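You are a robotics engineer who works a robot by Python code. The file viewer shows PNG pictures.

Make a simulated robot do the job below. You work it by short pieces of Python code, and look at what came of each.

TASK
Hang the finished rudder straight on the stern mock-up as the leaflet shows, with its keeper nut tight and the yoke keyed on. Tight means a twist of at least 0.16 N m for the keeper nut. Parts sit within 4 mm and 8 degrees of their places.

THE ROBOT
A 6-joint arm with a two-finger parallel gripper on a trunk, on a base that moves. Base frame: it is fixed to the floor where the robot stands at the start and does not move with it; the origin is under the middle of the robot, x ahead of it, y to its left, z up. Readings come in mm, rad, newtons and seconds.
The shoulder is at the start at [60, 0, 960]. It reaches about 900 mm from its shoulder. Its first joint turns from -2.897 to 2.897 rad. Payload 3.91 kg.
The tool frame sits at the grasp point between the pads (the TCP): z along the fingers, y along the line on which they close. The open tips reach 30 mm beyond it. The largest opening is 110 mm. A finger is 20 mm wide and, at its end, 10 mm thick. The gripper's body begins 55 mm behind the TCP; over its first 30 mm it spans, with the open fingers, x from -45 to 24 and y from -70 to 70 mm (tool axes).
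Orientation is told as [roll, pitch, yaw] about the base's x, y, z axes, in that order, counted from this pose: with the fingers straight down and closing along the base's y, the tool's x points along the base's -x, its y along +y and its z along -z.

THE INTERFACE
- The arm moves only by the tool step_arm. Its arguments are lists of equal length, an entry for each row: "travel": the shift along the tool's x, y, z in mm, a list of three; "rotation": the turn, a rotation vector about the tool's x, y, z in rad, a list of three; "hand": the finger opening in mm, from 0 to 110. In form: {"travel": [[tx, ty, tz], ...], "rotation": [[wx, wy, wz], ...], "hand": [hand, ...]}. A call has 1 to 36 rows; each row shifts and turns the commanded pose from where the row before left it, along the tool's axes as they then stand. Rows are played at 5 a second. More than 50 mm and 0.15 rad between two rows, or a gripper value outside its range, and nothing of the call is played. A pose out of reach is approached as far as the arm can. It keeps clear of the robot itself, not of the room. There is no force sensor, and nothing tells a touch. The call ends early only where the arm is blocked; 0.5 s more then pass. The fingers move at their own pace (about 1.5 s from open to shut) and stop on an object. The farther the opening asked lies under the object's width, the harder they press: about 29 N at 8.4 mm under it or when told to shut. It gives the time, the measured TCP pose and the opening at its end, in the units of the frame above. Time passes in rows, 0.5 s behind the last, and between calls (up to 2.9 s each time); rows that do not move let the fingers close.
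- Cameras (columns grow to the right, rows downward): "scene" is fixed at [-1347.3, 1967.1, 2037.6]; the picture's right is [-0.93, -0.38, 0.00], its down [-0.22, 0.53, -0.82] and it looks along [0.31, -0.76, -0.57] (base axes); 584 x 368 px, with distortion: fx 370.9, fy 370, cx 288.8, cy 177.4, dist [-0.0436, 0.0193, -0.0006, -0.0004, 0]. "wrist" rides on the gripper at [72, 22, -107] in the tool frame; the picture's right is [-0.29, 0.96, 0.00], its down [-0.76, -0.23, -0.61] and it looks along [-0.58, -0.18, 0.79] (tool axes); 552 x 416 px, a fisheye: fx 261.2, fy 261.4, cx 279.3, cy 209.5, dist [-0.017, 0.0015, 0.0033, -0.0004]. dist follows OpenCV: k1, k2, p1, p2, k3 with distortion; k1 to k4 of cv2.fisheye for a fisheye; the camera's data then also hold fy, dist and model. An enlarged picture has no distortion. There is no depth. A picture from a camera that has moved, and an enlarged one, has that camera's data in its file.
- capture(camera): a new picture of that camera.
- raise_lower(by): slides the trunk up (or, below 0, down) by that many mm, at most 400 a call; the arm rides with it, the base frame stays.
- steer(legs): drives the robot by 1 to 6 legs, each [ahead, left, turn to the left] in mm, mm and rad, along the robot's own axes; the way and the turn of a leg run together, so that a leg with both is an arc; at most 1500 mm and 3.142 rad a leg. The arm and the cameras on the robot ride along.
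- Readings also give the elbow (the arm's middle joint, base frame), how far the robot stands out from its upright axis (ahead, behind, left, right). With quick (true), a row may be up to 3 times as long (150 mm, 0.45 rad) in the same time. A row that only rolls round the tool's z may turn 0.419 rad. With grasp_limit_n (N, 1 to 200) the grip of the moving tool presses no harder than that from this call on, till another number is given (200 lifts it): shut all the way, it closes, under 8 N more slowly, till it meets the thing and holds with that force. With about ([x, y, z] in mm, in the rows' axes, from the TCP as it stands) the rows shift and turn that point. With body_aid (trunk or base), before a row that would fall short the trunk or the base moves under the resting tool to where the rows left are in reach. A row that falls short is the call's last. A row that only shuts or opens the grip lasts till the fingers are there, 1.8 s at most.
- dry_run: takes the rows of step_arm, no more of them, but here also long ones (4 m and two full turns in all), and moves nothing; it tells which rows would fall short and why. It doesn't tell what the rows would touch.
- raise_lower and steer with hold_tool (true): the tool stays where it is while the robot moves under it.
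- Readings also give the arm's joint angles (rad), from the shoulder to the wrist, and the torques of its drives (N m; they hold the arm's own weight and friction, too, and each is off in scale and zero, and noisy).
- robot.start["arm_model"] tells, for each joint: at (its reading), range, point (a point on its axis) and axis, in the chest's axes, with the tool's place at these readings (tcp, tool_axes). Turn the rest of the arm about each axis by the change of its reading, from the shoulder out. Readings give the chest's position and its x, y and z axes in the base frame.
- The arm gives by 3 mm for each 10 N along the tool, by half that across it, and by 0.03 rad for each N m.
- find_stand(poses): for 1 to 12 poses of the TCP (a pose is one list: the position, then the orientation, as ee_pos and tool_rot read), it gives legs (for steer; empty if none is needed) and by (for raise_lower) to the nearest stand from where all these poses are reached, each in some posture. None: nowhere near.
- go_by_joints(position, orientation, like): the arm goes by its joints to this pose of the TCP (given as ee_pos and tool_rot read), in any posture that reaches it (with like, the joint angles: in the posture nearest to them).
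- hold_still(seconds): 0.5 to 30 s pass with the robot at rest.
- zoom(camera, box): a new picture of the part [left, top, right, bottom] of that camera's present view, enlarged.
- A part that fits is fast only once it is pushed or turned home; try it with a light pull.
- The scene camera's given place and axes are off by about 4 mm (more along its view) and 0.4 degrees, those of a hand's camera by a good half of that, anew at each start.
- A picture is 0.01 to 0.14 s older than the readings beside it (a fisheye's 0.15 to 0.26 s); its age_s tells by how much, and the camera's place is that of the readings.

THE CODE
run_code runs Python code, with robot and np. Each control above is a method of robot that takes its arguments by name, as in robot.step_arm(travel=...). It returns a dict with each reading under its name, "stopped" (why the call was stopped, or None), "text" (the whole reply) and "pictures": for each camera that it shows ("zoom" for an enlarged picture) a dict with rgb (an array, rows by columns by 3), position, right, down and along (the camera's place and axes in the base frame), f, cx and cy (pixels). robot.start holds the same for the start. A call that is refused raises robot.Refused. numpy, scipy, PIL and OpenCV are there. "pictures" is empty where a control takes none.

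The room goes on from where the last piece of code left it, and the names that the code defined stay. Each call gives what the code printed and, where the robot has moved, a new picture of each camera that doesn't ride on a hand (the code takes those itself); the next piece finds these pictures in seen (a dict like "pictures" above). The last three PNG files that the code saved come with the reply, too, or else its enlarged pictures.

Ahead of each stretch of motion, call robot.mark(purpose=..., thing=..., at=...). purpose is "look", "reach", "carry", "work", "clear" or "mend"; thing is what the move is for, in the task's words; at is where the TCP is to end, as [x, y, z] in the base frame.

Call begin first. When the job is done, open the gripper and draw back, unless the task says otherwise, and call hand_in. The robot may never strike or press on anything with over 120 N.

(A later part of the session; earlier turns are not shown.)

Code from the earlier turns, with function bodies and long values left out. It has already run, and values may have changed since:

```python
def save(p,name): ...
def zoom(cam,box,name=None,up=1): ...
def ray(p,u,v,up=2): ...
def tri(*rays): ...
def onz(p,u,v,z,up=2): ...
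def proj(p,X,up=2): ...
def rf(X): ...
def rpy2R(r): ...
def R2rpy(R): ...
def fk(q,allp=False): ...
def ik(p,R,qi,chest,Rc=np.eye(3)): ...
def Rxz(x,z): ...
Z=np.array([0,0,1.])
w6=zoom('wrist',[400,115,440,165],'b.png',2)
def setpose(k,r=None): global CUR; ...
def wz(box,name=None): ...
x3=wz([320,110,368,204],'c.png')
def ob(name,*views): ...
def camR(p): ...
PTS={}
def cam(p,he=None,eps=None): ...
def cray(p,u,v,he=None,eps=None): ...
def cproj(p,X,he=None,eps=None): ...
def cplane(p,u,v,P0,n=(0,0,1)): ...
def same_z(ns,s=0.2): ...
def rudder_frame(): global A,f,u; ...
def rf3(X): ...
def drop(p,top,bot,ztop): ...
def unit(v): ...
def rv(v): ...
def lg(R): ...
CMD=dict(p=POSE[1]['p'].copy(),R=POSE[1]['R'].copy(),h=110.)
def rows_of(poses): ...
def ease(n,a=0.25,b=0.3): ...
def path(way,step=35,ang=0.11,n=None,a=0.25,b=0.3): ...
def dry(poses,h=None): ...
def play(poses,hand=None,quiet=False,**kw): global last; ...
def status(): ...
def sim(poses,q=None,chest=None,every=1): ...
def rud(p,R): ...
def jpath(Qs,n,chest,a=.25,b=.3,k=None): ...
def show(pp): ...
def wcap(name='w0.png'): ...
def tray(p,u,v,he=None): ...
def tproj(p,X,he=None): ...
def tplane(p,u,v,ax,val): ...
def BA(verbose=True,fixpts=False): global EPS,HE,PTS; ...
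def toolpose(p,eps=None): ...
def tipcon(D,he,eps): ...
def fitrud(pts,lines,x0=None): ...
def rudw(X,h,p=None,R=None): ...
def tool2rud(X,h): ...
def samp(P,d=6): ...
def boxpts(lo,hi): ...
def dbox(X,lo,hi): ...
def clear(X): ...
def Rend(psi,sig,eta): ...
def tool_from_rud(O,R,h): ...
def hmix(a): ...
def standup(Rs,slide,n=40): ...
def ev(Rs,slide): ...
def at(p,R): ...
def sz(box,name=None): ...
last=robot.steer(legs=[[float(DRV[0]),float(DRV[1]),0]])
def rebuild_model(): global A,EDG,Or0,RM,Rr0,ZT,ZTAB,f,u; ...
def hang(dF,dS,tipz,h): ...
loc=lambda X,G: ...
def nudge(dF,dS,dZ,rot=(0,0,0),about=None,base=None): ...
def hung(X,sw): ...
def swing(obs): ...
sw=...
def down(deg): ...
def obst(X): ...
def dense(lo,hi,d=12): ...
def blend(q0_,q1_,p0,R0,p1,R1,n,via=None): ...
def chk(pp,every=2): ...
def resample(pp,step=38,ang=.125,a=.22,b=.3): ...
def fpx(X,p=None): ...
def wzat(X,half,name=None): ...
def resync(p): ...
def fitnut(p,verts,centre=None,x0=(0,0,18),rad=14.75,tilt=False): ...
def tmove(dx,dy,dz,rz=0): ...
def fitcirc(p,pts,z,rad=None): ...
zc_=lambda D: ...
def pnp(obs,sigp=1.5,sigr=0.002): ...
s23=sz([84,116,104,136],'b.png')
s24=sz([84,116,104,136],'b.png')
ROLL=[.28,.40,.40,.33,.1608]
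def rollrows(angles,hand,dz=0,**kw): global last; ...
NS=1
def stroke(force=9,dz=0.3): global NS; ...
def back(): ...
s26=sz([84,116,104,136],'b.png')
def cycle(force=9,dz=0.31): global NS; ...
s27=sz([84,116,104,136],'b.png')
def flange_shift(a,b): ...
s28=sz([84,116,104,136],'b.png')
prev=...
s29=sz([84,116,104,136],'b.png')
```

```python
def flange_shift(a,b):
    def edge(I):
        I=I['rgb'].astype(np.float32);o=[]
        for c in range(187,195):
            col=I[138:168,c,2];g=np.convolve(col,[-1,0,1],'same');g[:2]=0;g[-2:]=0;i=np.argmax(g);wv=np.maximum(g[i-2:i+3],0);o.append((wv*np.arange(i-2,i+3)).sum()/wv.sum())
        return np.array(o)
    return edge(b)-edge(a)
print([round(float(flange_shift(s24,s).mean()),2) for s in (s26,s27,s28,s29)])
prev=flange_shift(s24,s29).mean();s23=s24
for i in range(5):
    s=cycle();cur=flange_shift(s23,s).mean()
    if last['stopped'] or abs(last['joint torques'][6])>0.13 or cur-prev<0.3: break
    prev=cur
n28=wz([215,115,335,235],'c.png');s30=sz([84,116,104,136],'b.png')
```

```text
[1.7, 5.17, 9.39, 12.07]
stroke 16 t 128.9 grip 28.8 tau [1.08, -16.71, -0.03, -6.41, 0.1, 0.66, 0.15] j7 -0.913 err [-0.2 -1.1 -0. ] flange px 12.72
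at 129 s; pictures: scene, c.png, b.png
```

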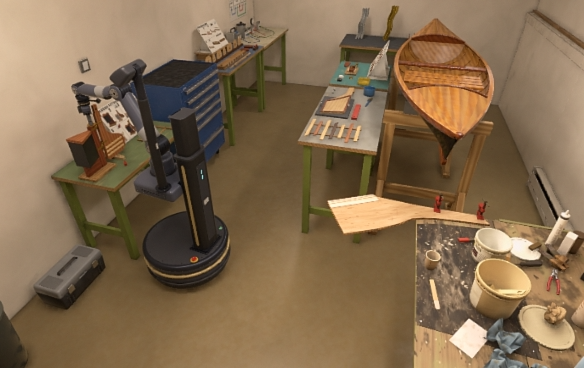

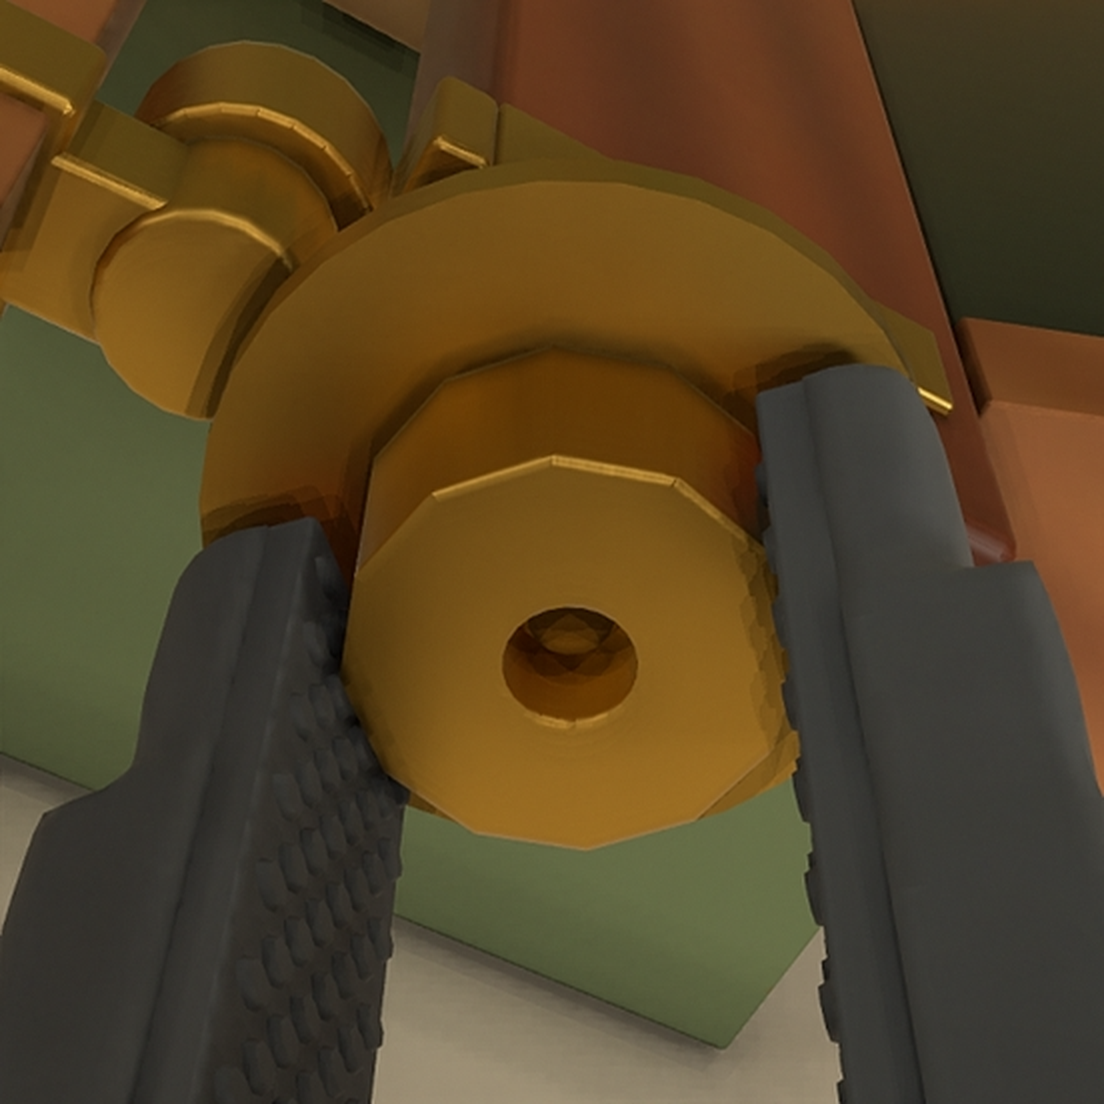

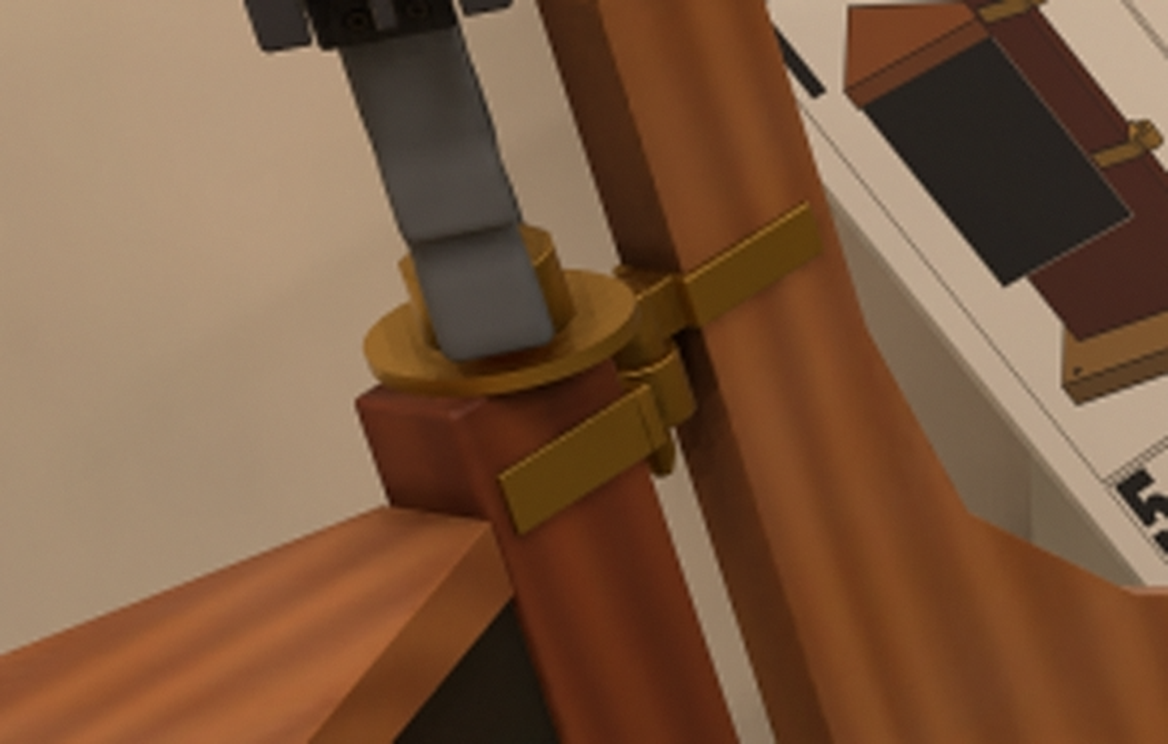

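```python
xn=fitnut(n28,[(555,457),(677,479),(697,819),(586,850),(474,832),(383,770),(343,675),(358,577),(433,495)],(570,666))
bk=np.radians(60+22.3-np.degrees(xn[3])%30);print(np.degrees(bk))
rollrows([0,-.25,-.38,-.36,-(bk-.99),0],36)
print('open',last['joint torques'][6])
rollrows([0],18,grasp_limit_n=20);print('closed',last['grip_width'],last['joint torques'],last['joint angles'][6])
n29=wz([215,115,335,235],'a.png')
for i in range(5):
    rollrows([.04,.04],18);print(i,last['grip_width'],last['joint torques'],last['joint angles'][6])
    if last['joint torques'][6]>0.3: break
n30=wz([215,115,335,235],'c.png')
```

```text
nut top centre [ 0.62  0.12 16.41] vertex angle 13.063671139067345 [] rms 0.10679638706275998
69.23632886093264
open -0.01
closed 29.1 [1.5, -18.09, -0.11, -7.08, -0.19, 0.61, -0.14] -2.119
0 29.1 [1.04, -17.42, -0.07, -7.8, -0.04, 0.17, 0.06] -2.039
1 28.5 [1.89, -18.5, 0.08, -6.88, -0.22, 0.47, 0.02] -1.963
2 27.4 [1.0, -16.3, -0.01, -6.97, 0.0, 0.2, 0.05] -1.876
3 27.4 [1.0, -16.57, 0.05, -6.7, 0.01, 0.17, 0.32] -1.81
at 134 s; pictures: scene, a.png, c.png
```

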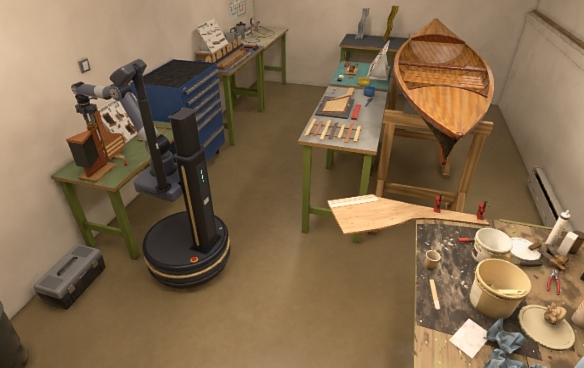

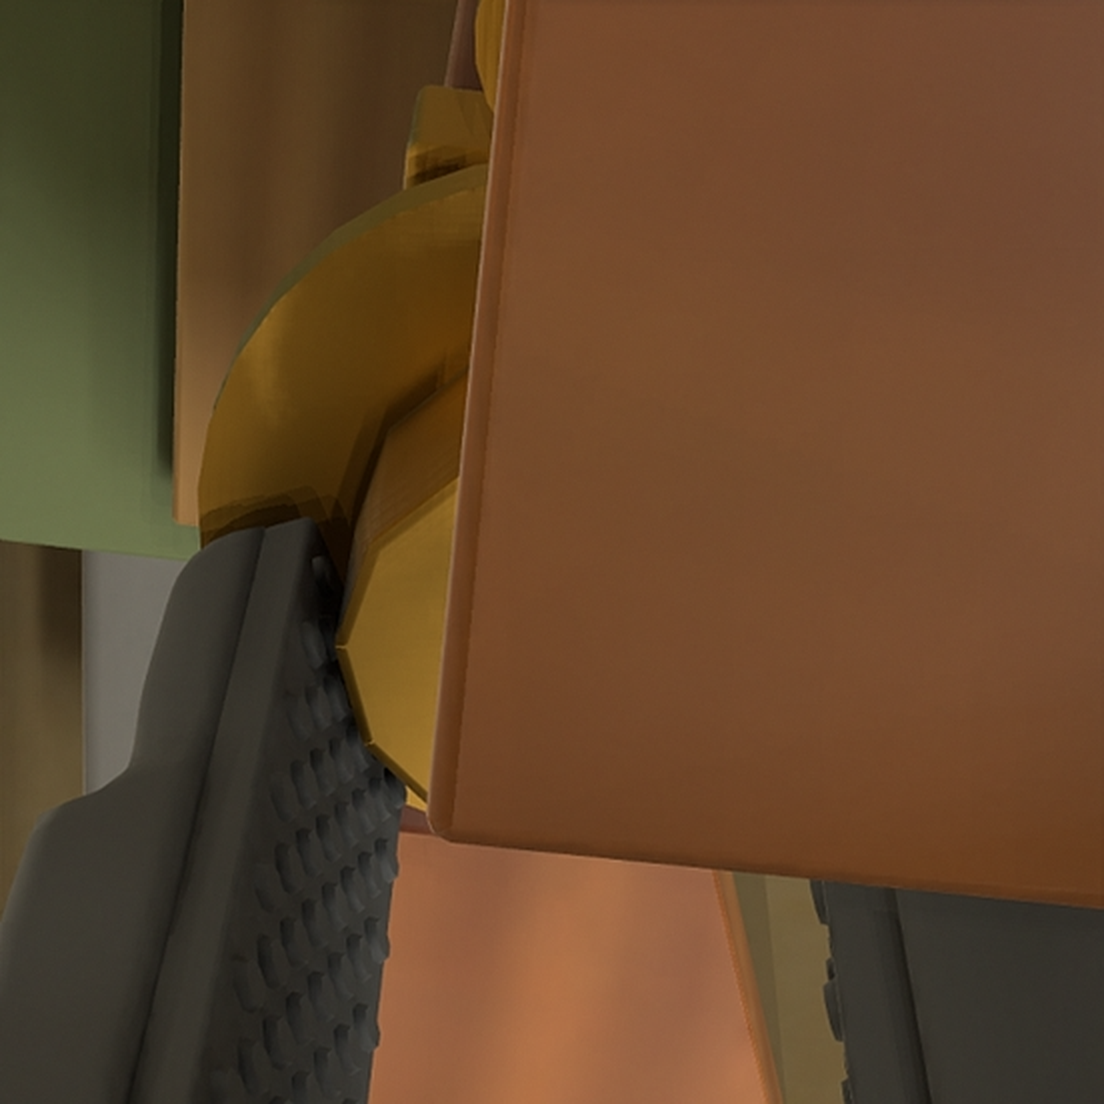

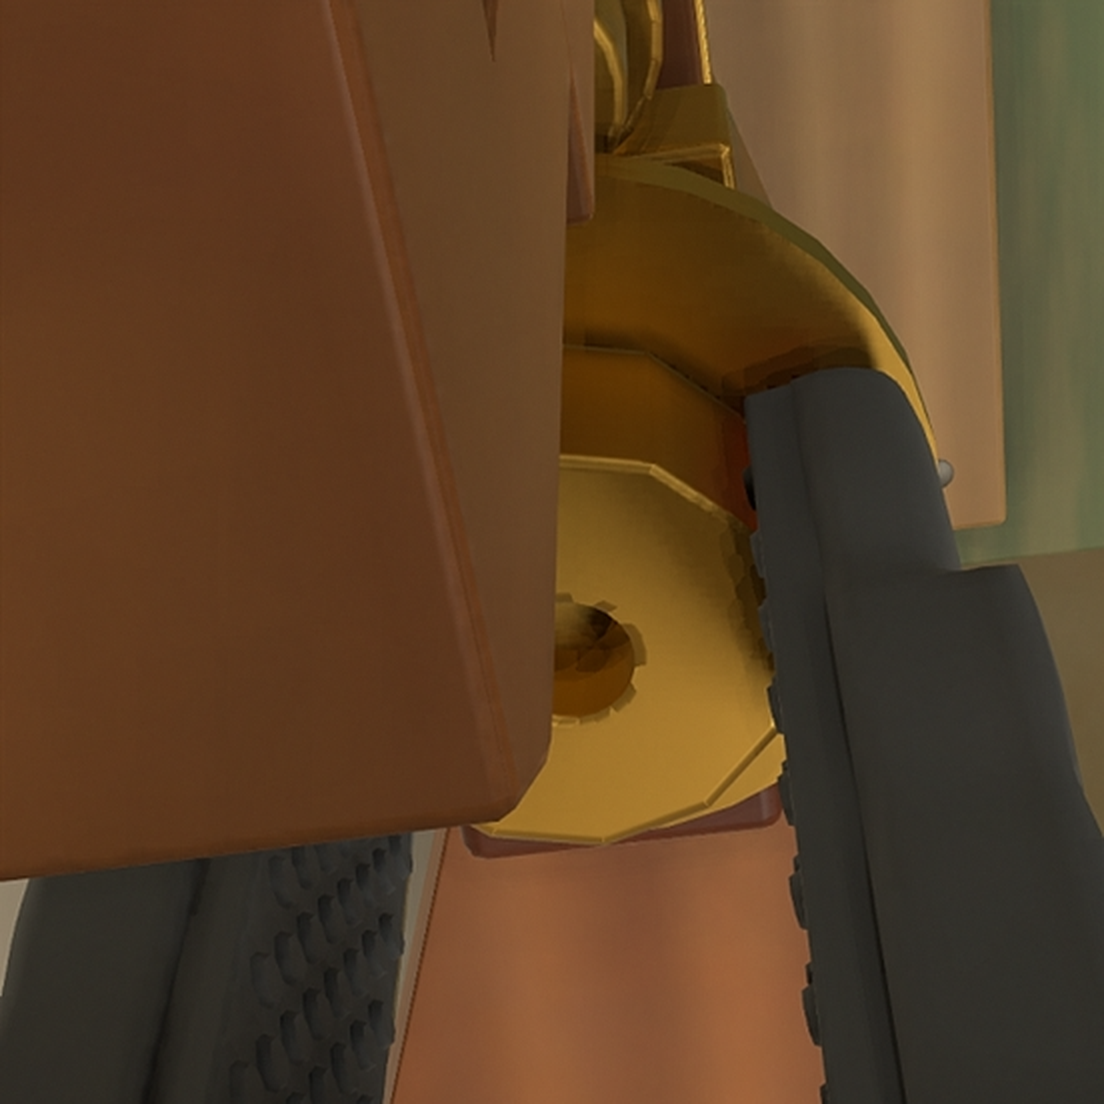

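```python
def vang(p,verts,c):
    return [round(float(np.degrees(np.arctan2(*(tplane(p,a,b,2,c[2])-c)[1::-1]))%30),1) for a,b in verts]
c0=tplane(n30,567,661,2,16.4)
print(c0,vang(n30,[(653,463),(777,727),(708,806),(603,843),(490,836)],c0))
print(vang(n29,[(366,545),(338,648),(368,745)],np.array([0.62,0.12,16.4])))
print('hand turned deg',np.degrees(-1.81+2.119),'nut at seat, in j7 terms',13.06+np.degrees(-0.913),'now',np.degrees(-1.81))
```

```text
[ 1.   -0.01 16.4 ] [7.4, 7.1, 7.4, 7.6, 7.7]
[21.5, 21.8, 22.0]
hand turned deg 17.70439586954245 nut at seat, in j7 terms -39.25104669544416 now -103.705360918679
at 134 s; pictures: none, as the robot has not moved
```

```python
ZY=np.mean([PTS[n][2] for n in('y_c1','y_c2','y_hole','y_s1','y_s2')]);ZTAB=PTS['spot1'][2];print('yoke top',ZY,'table',ZTAB,'thick',drop(w6,(370,231),(321,193),ZY),drop(w6,(486,195),(431,163),ZY),drop(w6,(508,1004),(456,961),ZY))
YQ=dict(c1=(418,141),c2=(489,119),d2=(527,173),m2=(650,515),n2=(678,697),e2=(671,988),f2=(657,1038),f1=(598,1052),e1=(567,1016),n1=(456,752),m1=(419,583),d1=(405,211),s1=(478,628),s2=(611,589),s3=(622,647),s4=(489,686),h1=(468,207),h2=(617,994))
YW={k:cplane(x3,*v,ZY) for k,v in YQ.items()}
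YC=np.mean([YW[k] for k in('s1','s2','s3','s4')],0);ya_=unit(YW['h2']-YW['h1']);RY0=np.c_[ya_,np.cross(Z,ya_),Z]
print(YC,np.degrees(np.arctan2(ya_[1],ya_[0])))
YM={k:RY0.T@(v-YC) for k,v in YW.items()}
for k,v in YM.items(): print(k,v.round(1),YW[k].round(1))
print('blade at yoke',hung([[-85,-346,-8],[-85,-346,8]],sw))
print('key',{k:PTS[k].round(1) for k in PTS if k[:2]=='k_'})
```

```text
yoke top 696.8407745059985 table 679.1899215372425 thick (np.float64(16.99304333856469), array([0.36, 0.36])) (np.float64(16.734098839202375), array([0.04, 0.04])) (np.float64(16.986600533997034), array([0.23, 0.23]))
[692.39 376.09 696.84] 1.5971243003712385
c1 [-129.9   -7.9    0. ] [562.8 364.6 696.8]
c2 [-129.7    7.8    0. ] [562.6 380.3 696.8]
d2 [-115.3   13.8    0. ] [576.7 386.6 696.8]
m2 [-24.8  28.2   0. ] [666.8 403.5 696.8]
n2 [26.5 27.9  0. ] [718.1 404.7 696.8]
e2 [114.4  14.1   0. ] [806.4 393.4 696.8]
f2 [129.8   8.2   0. ] [821.9 387.9 696.8]
f1 [129.4  -7.9   0. ] [822.  371.8 696.8]
e1 [114.7 -14.    0. ] [807.5 365.3 696.8]
n1 [ 24.4 -27.8   0. ] [717.6 348.9 696.8]
m1 [-24.8 -27.9  -0. ] [668.4 347.5 696.8]
d1 [-115.5  -13.6    0. ] [577.3 359.3 696.8]
s1 [ -8.2 -16.4   0. ] [684.6 359.5 696.8]
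s2 [-8.4 16.4  0. ] [683.5 392.2 696.8]
s3 [ 8.2 16.6  0. ] [700.1 392.9 696.8]
s4 [  8.5 -16.6   0. ] [701.3 359.7 696.8]
h1 [-112.   -0.    0.] [580.5 372.9 696.8]
h2 [111.8  -0.    0. ] [804.1 379.2 696.8]
blade at yoke [[620.06 371.41 708.45]
 [635.95 373.28 708.45]]
key {'k_1': array([485. , 430.5, 697.7]), 'k_1b': array([484.8, 430.3, 679.4]), 'k_2': array([495.3, 442.7, 698.1]), 'k_3': array([511.3, 429.3, 698.3]), 'k_4': array([500.5, 416.7, 698.4]), 'k_5': array([529.6, 396.8, 690.8]), 'k_6': array([536. , 404.2, 690.6])}
at 134 s; pictures: none, as the robot has not moved
```

```python
robot.mark(purpose='clear',thing='keeper nut',at=(CMD['p']+Z*25).round(1).tolist())
rollrows([0],46)
HY=np.degrees(np.arctan2(ya_[1],ya_[0]))+180
def lean(hd,b): return down(hd)@rv([0,-np.radians(b),0])
RYt=lean(HY,18);print(RYt[:,2])
tipY=YC+ya_*-105;tipY[2]=687;PY=tipY-RYt[:,2]*30
way=[(CMD['p']+[-3,0,24],CMD['R']),(CMD['p']+[-60,-4,32],down(278)),([500,465,1010],down(250)),([505,400,850],lean(200,10)),(PY-RYt[:,2]*45,RYt)]
pp=path(way,step=40,ang=.135,a=.25,b=.25);print(len(pp))
GP=np.r_[dense([-45,-70,-110],[24,70,-55]),dense([58,5,-135],[95,42,-92]),dense([-42,-42,-245],[42,42,-110],20),dense([-10,23,-55],[10,38,30]),dense([-10,-38,-55],[10,-23,30])]
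chk(pp,2);sim(pp,every=4);print(obst(GP@RYt.T+PY))
```

```text
[ 0.31  0.01 -0.95]
21
[ 614.  501. 1039.] z [ 0. -0. -1.] obst 4 low 1009
[ 607.  501. 1061.] z [ 0. -0. -1.] obst 11 low 1031
[ 549.  496. 1066.] z [ 0. -0. -1.] obst 16 low 1036
[ 512.  480. 1040.] z [ 0. -0. -1.] obst 27 low 1010
[ 500.  461. 1002.] z [ 0.01  0.01 -1.  ] obst 26 low 971
[501. 442. 961.] z [ 0.05  0.04 -1.  ] obst 31 low 930
[502. 423. 914.] z [ 0.1   0.06 -0.99] obst 44 low 882
[504. 404. 862.] z [ 0.15  0.06 -0.99] obst 56 low 830
[524. 387. 808.] z [ 0.24  0.04 -0.97] obst 55 low 776
[554. 376. 771.] z [ 0.29  0.02 -0.96] obst 30 low 739
[564. 373. 758.] z [ 0.31  0.01 -0.95] obst 22 low 727
max step [31.3   0.13]
[[ 0.01  0.62  0.95 -0.    1.57 -1.79  0.  ]
 [ 0.03  0.42  1.16 -0.    1.56 -1.71  0.  ]
 [ 0.12  0.33  1.48  0.01  1.33 -1.29  0.  ]
 [ 0.24  0.42  1.65  0.09  0.99 -0.95  0.  ]
 [ 0.33  0.64  1.73  0.21  0.57 -0.69  0.  ]
 [ 0.33  0.81  1.65  0.28  0.4  -0.59  0.  ]]
8.233917596976493
at 135 s; pictures: scene
```

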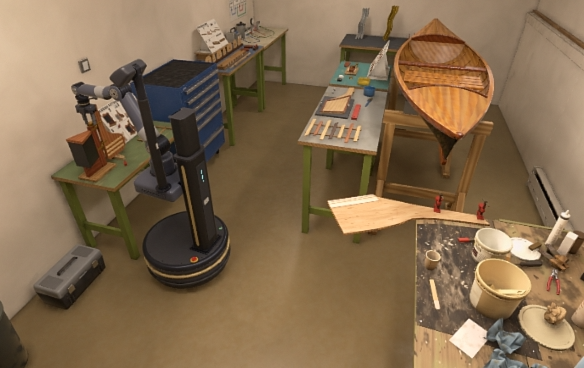

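```python
robot.mark(purpose='reach',thing='yoke',at=PY.round(1).tolist())
play(pp+[pp[-1]],46)
setpose(27)
w=wcap()
k1=wzat(PTS['y_hole'],60,'a.png');print([(n,cproj(k1,PTS[n]).round()) for n in('y_hole','y_c1','y_c2')])
s31=sz([84,116,104,136],'b.png');print(flange_shift(s24,s31).mean())
```

```text
t 139.8 stopped None pos [562.  372.7 758.1] err [-2.26  0.18 -0.23] rot err mrad [ 2.93 -2.76 -0.94] grip 45.6
   q [ 0.33  0.81  0.    1.65  0.29  0.4  -0.61] tau [  1.11 -17.78  -0.07  -4.36   0.22  -0.2   -0.03] chest [32.1, 508.7, 959.9]
[('y_hole', array([[539., 631.]])), ('y_c1', array([[375., 492.]])), ('y_c2', array([[570., 435.]]))]
12.759530564775623
at 140 s; pictures: scene, w0.png, a.png, b.png
```

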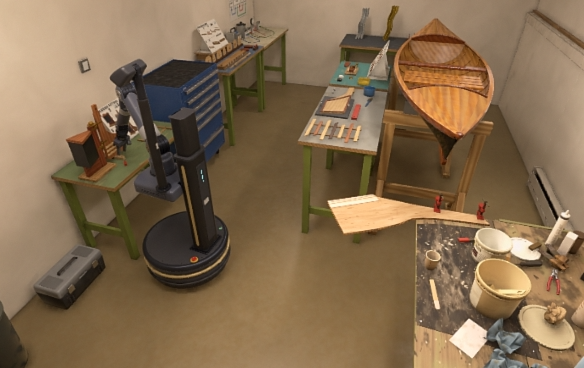

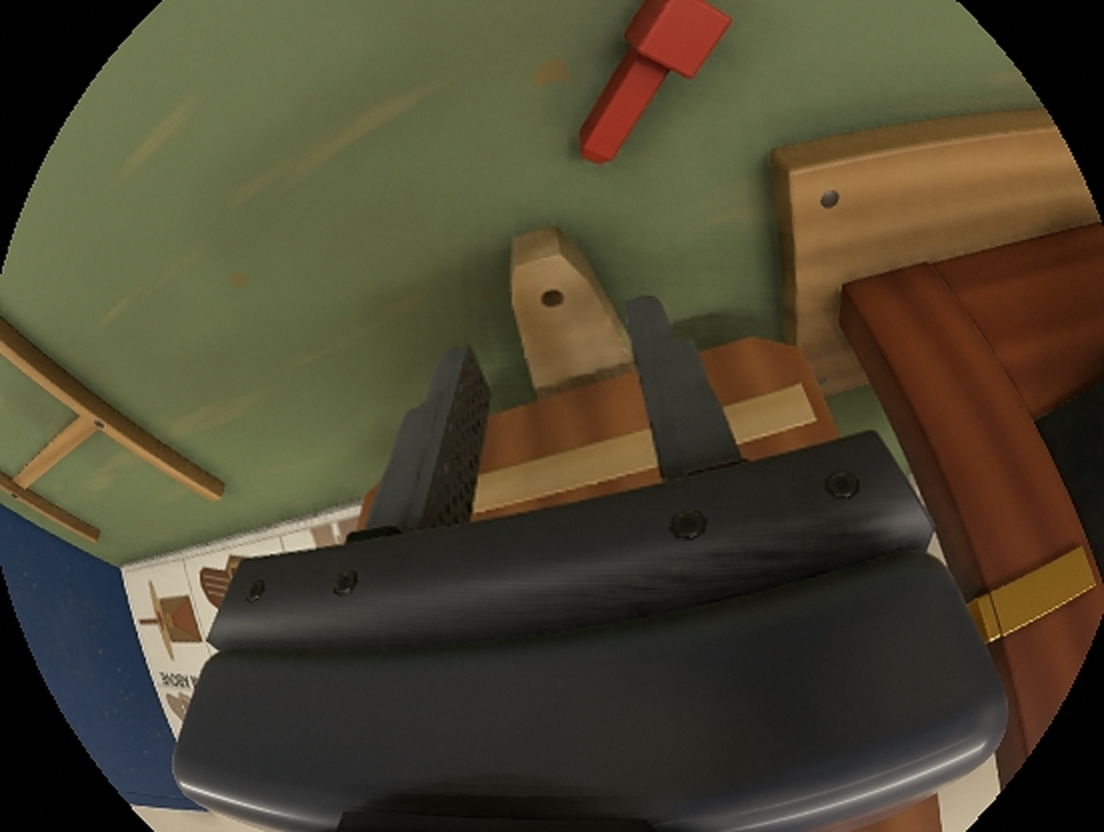

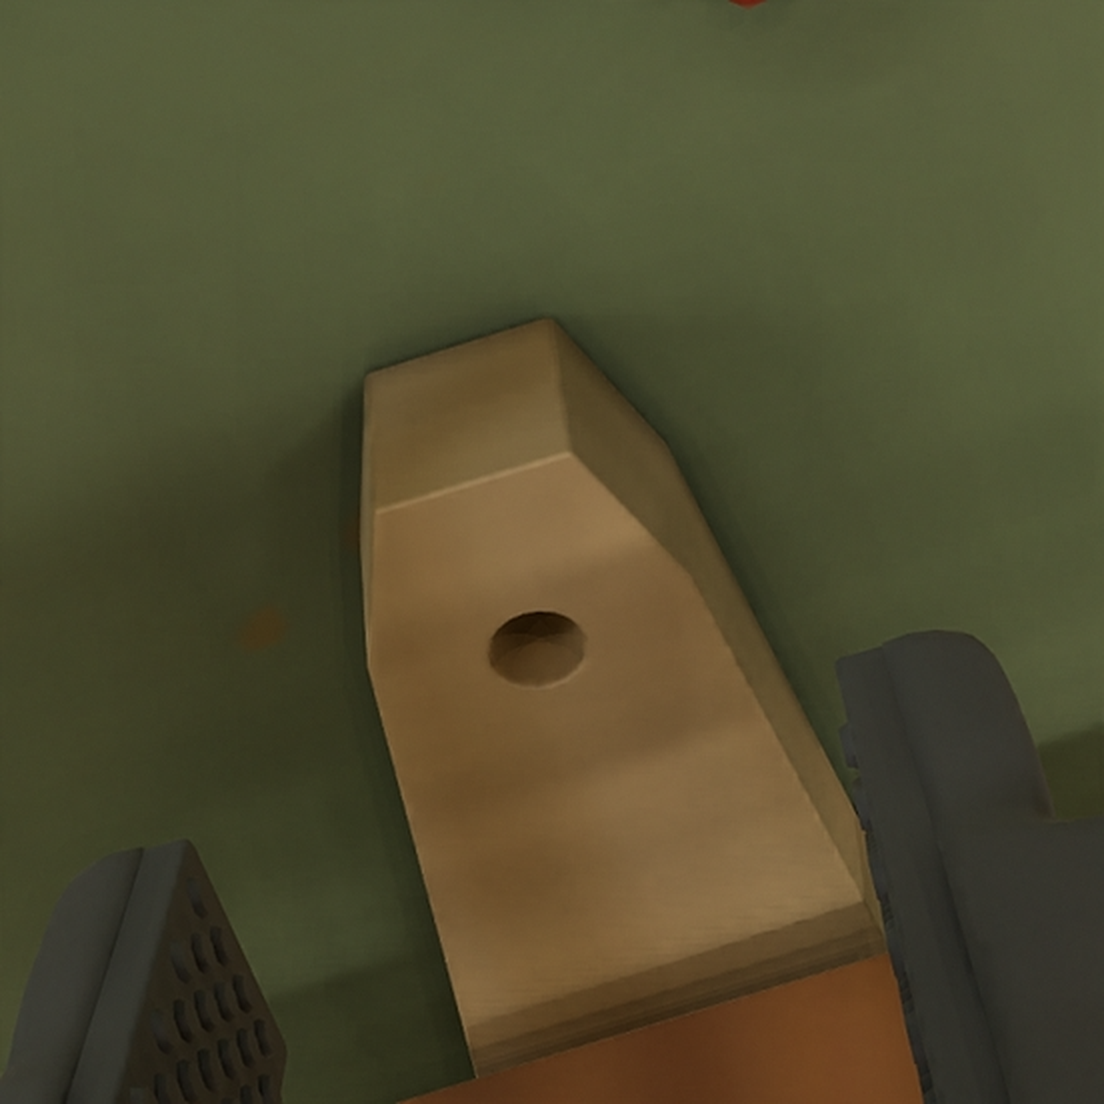

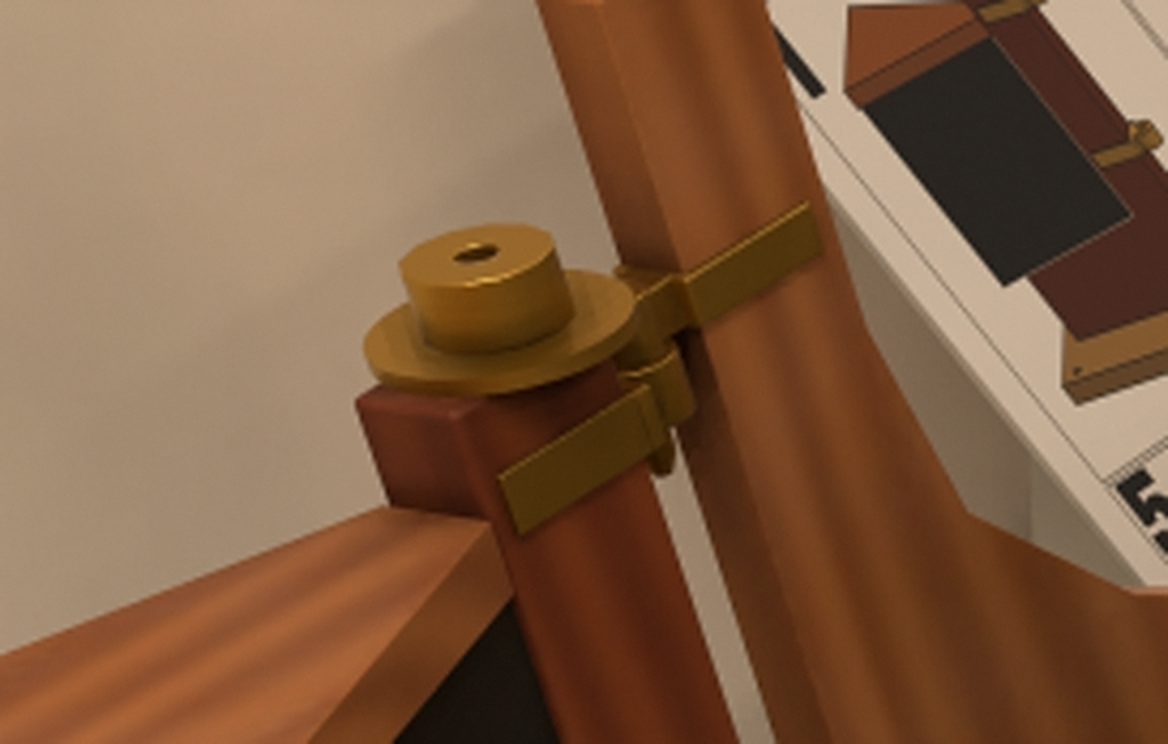

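```python
k2=wz([275,0,375,90],'b.png')
tg=(PY+[1.0,0,0],RYt)
play(path([tg],step=16,b=.5)+[tg],46,quiet=True)
play([tg],24,grasp_limit_n=12)
setpose(28)
k3=wz([200,110,350,250],'a.png')
```

```text
t 142.6 stopped None pos [579.6 374.1 714.1] err [ 0.44  1.2  -1.43] rot err mrad [ 3.75  2.26 -0.64] grip 33.4
   q [ 0.31  0.93  0.    1.59  0.32  0.34 -0.63] tau [  1.61 -19.16   0.    -4.38   0.03  -0.15   0.03] chest [32.3, 508.7, 959.9]
at 143 s; pictures: scene, b.png, a.png
```

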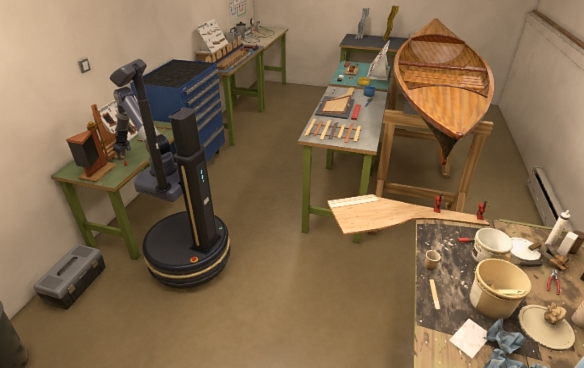

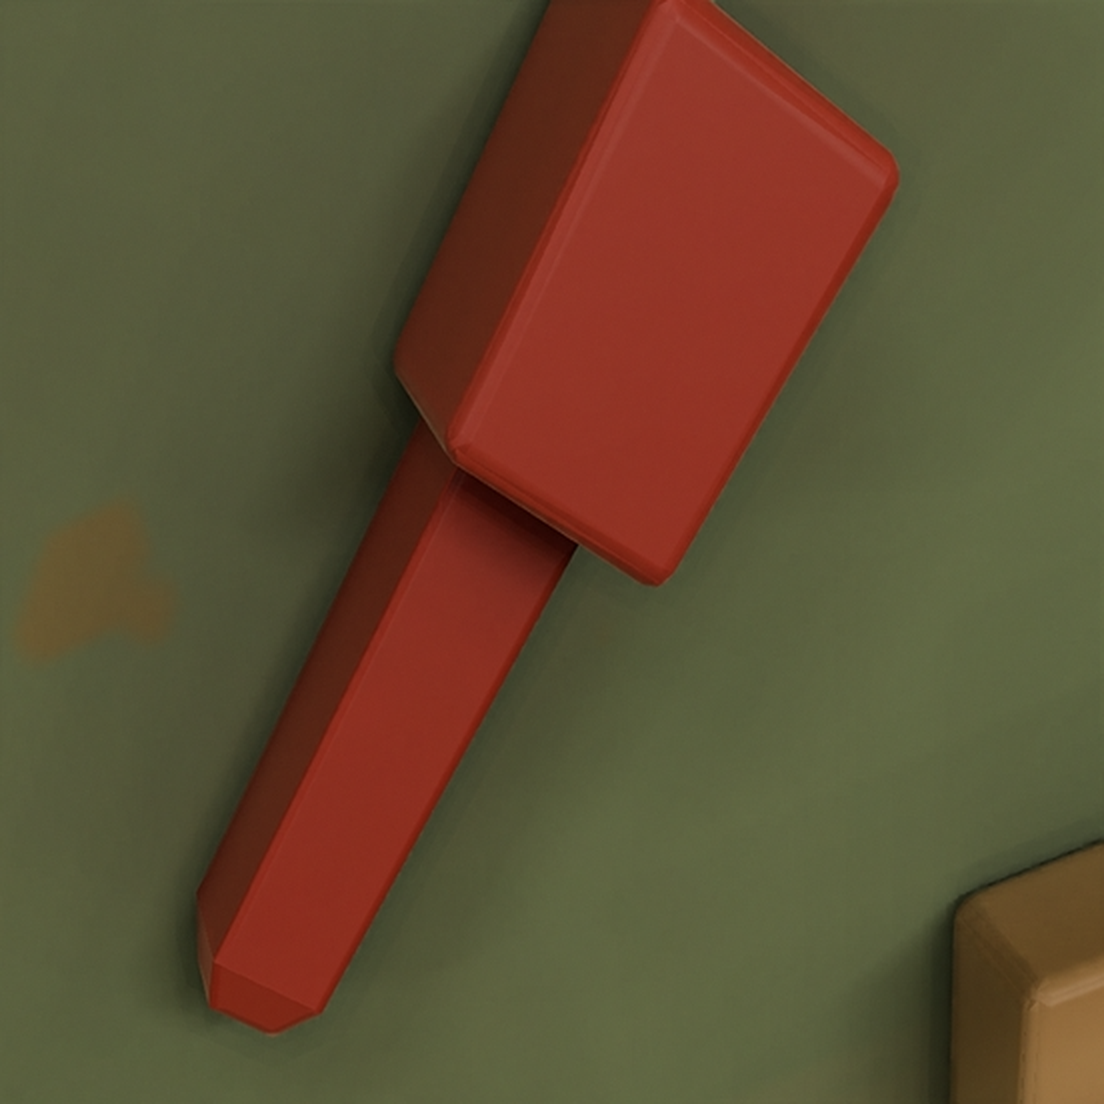

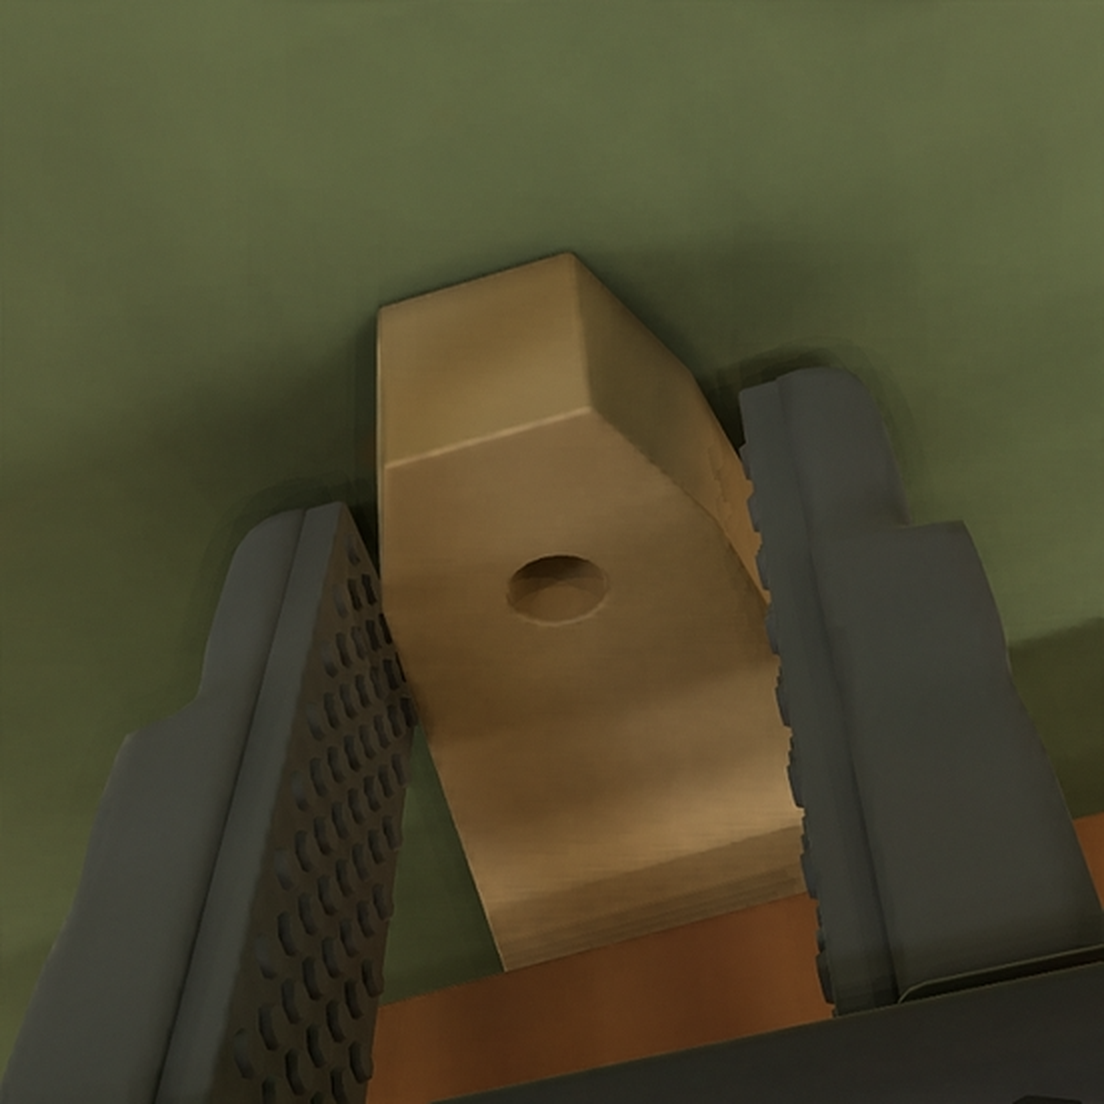

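```python
p0=CMD['p'].copy()
robot.mark(purpose='work',thing='yoke',at=(p0+[-138,-38,1]).round(1).tolist())
pp=path([(p0+[-24,-19,1.5],RYt),(p0+[-70,-33,1.5],RYt),(p0+[-138,-38,1.0],RYt)],step=18)
play(pp+[pp[-1]],24)
setpose(29)
w=wcap()
k4=wz([200,110,350,250],'a.png')
s32=sz([100,138,146,172],'b.png')
```

```text
t 146.0 stopped None pos [440.2 335.4 713.5] err [-0.96  0.5  -3.03] rot err mrad [ 3.75  2.26 -3.64] grip 33.4
   q [ 0.55  0.81  0.    1.97  1.01  0.2  -1.56] tau [  0.8  -15.2   -0.12  -2.83   0.18   0.04  -0.05] chest [32.0, 508.6, 959.9]
at 146 s; pictures: scene, w0.png, a.png, b.png
```

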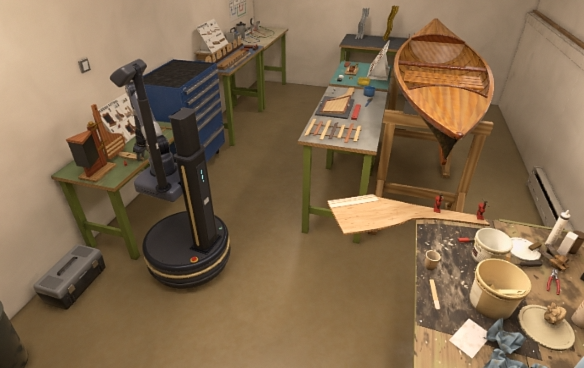

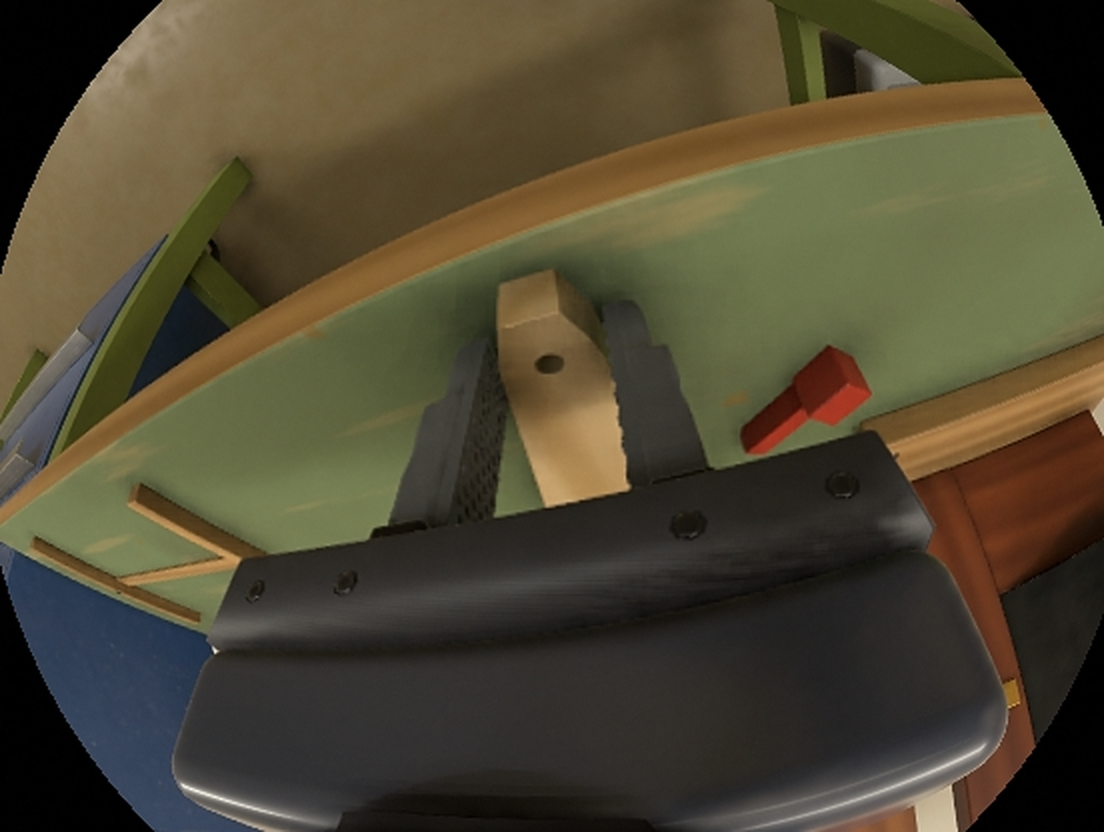

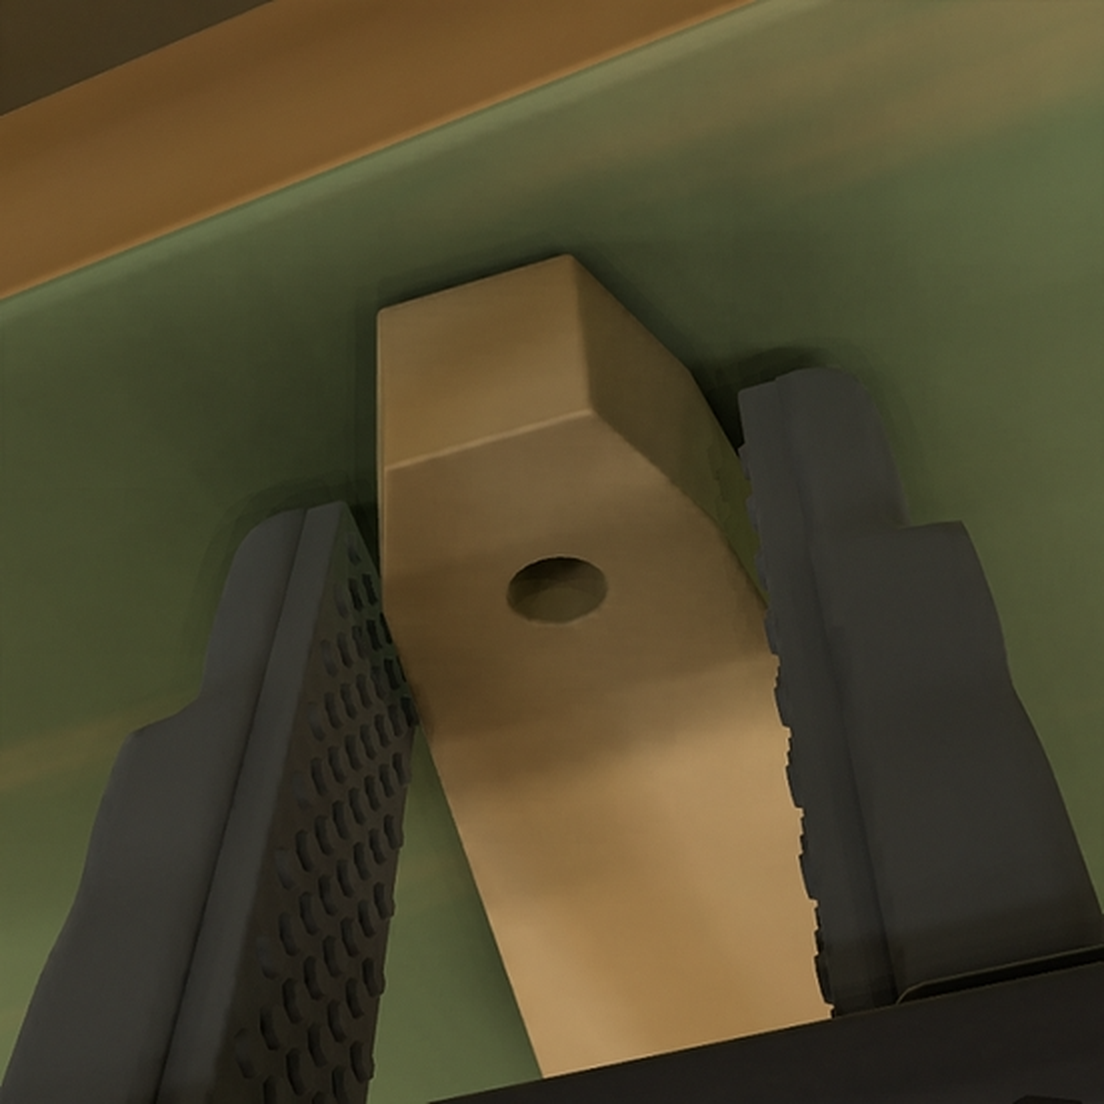

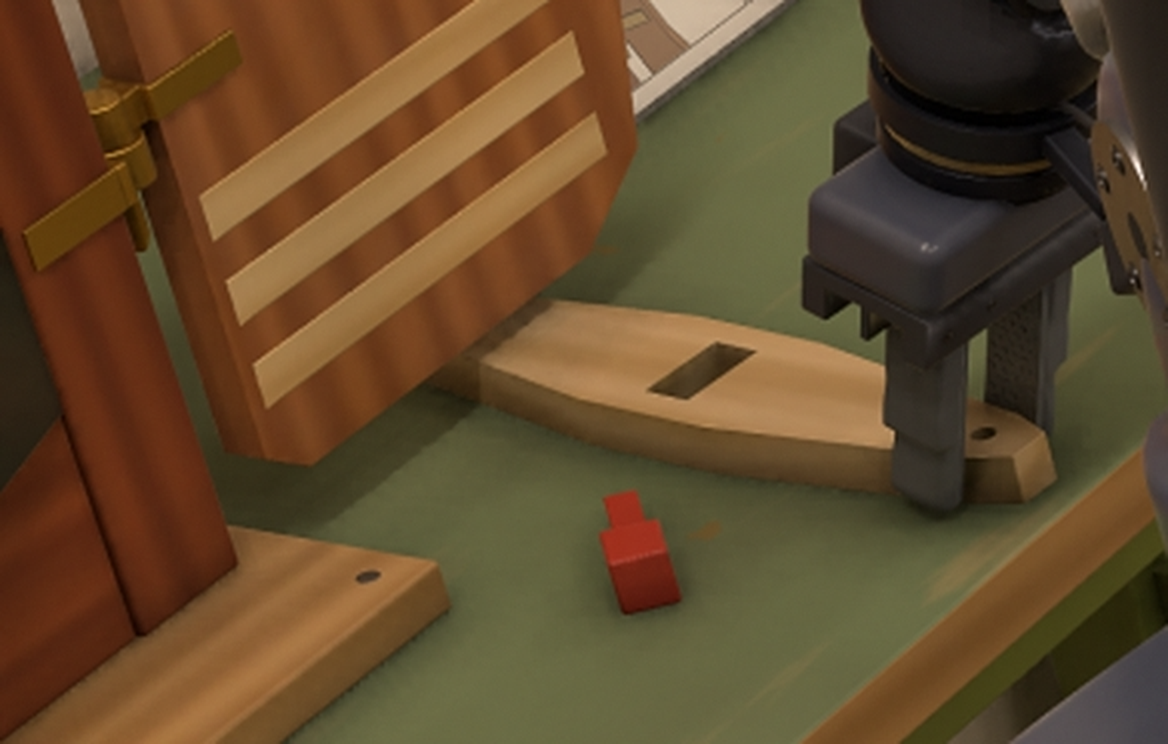

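```python
sl=np.array([cplane(s32,*q,ZY) for q in [(718,342),(756,351),(688,399),(650,391)]]);print(sl.mean(0),cplane(s32,984,433,ZY), YC+[-138,-38,0])
YC2=YC+[-138,-38,0];RY=down(HY)
PY2=np.r_[YC2[:2]+[1.2,0],714.0]
robot.mark(purpose='reach',thing='yoke',at=PY2.round(1).tolist())
play([(CMD['p'],CMD['R'])],70,quiet=True)
pp=path([(CMD['p']+[12,0,16],lean(HY,15)),(PY2+[-35,-1,22],lean(HY,4)),(PY2+Z*10,RY)],step=22,ang=.06)
play(pp+[pp[-1]],70)
setpose(30)
k5=wz([190,95,365,255],'a.png')
```

```text
[553.68 337.7  696.84] [442.82 333.46 696.84] [554.39 338.09 696.84]
t 148.8 stopped None pos [554.5 339.1 722.2] err [-1.09  1.01 -1.8 ] rot err mrad [5.86 5.17 0.11] grip 70.2
   q [ 0.35  0.97  0.    1.4   0.01  0.78 -0.38] tau [  0.92 -20.17   0.04  -4.39   0.13  -0.04  -0.02] chest [32.3, 508.7, 959.9]
at 149 s; pictures: scene, a.png
```

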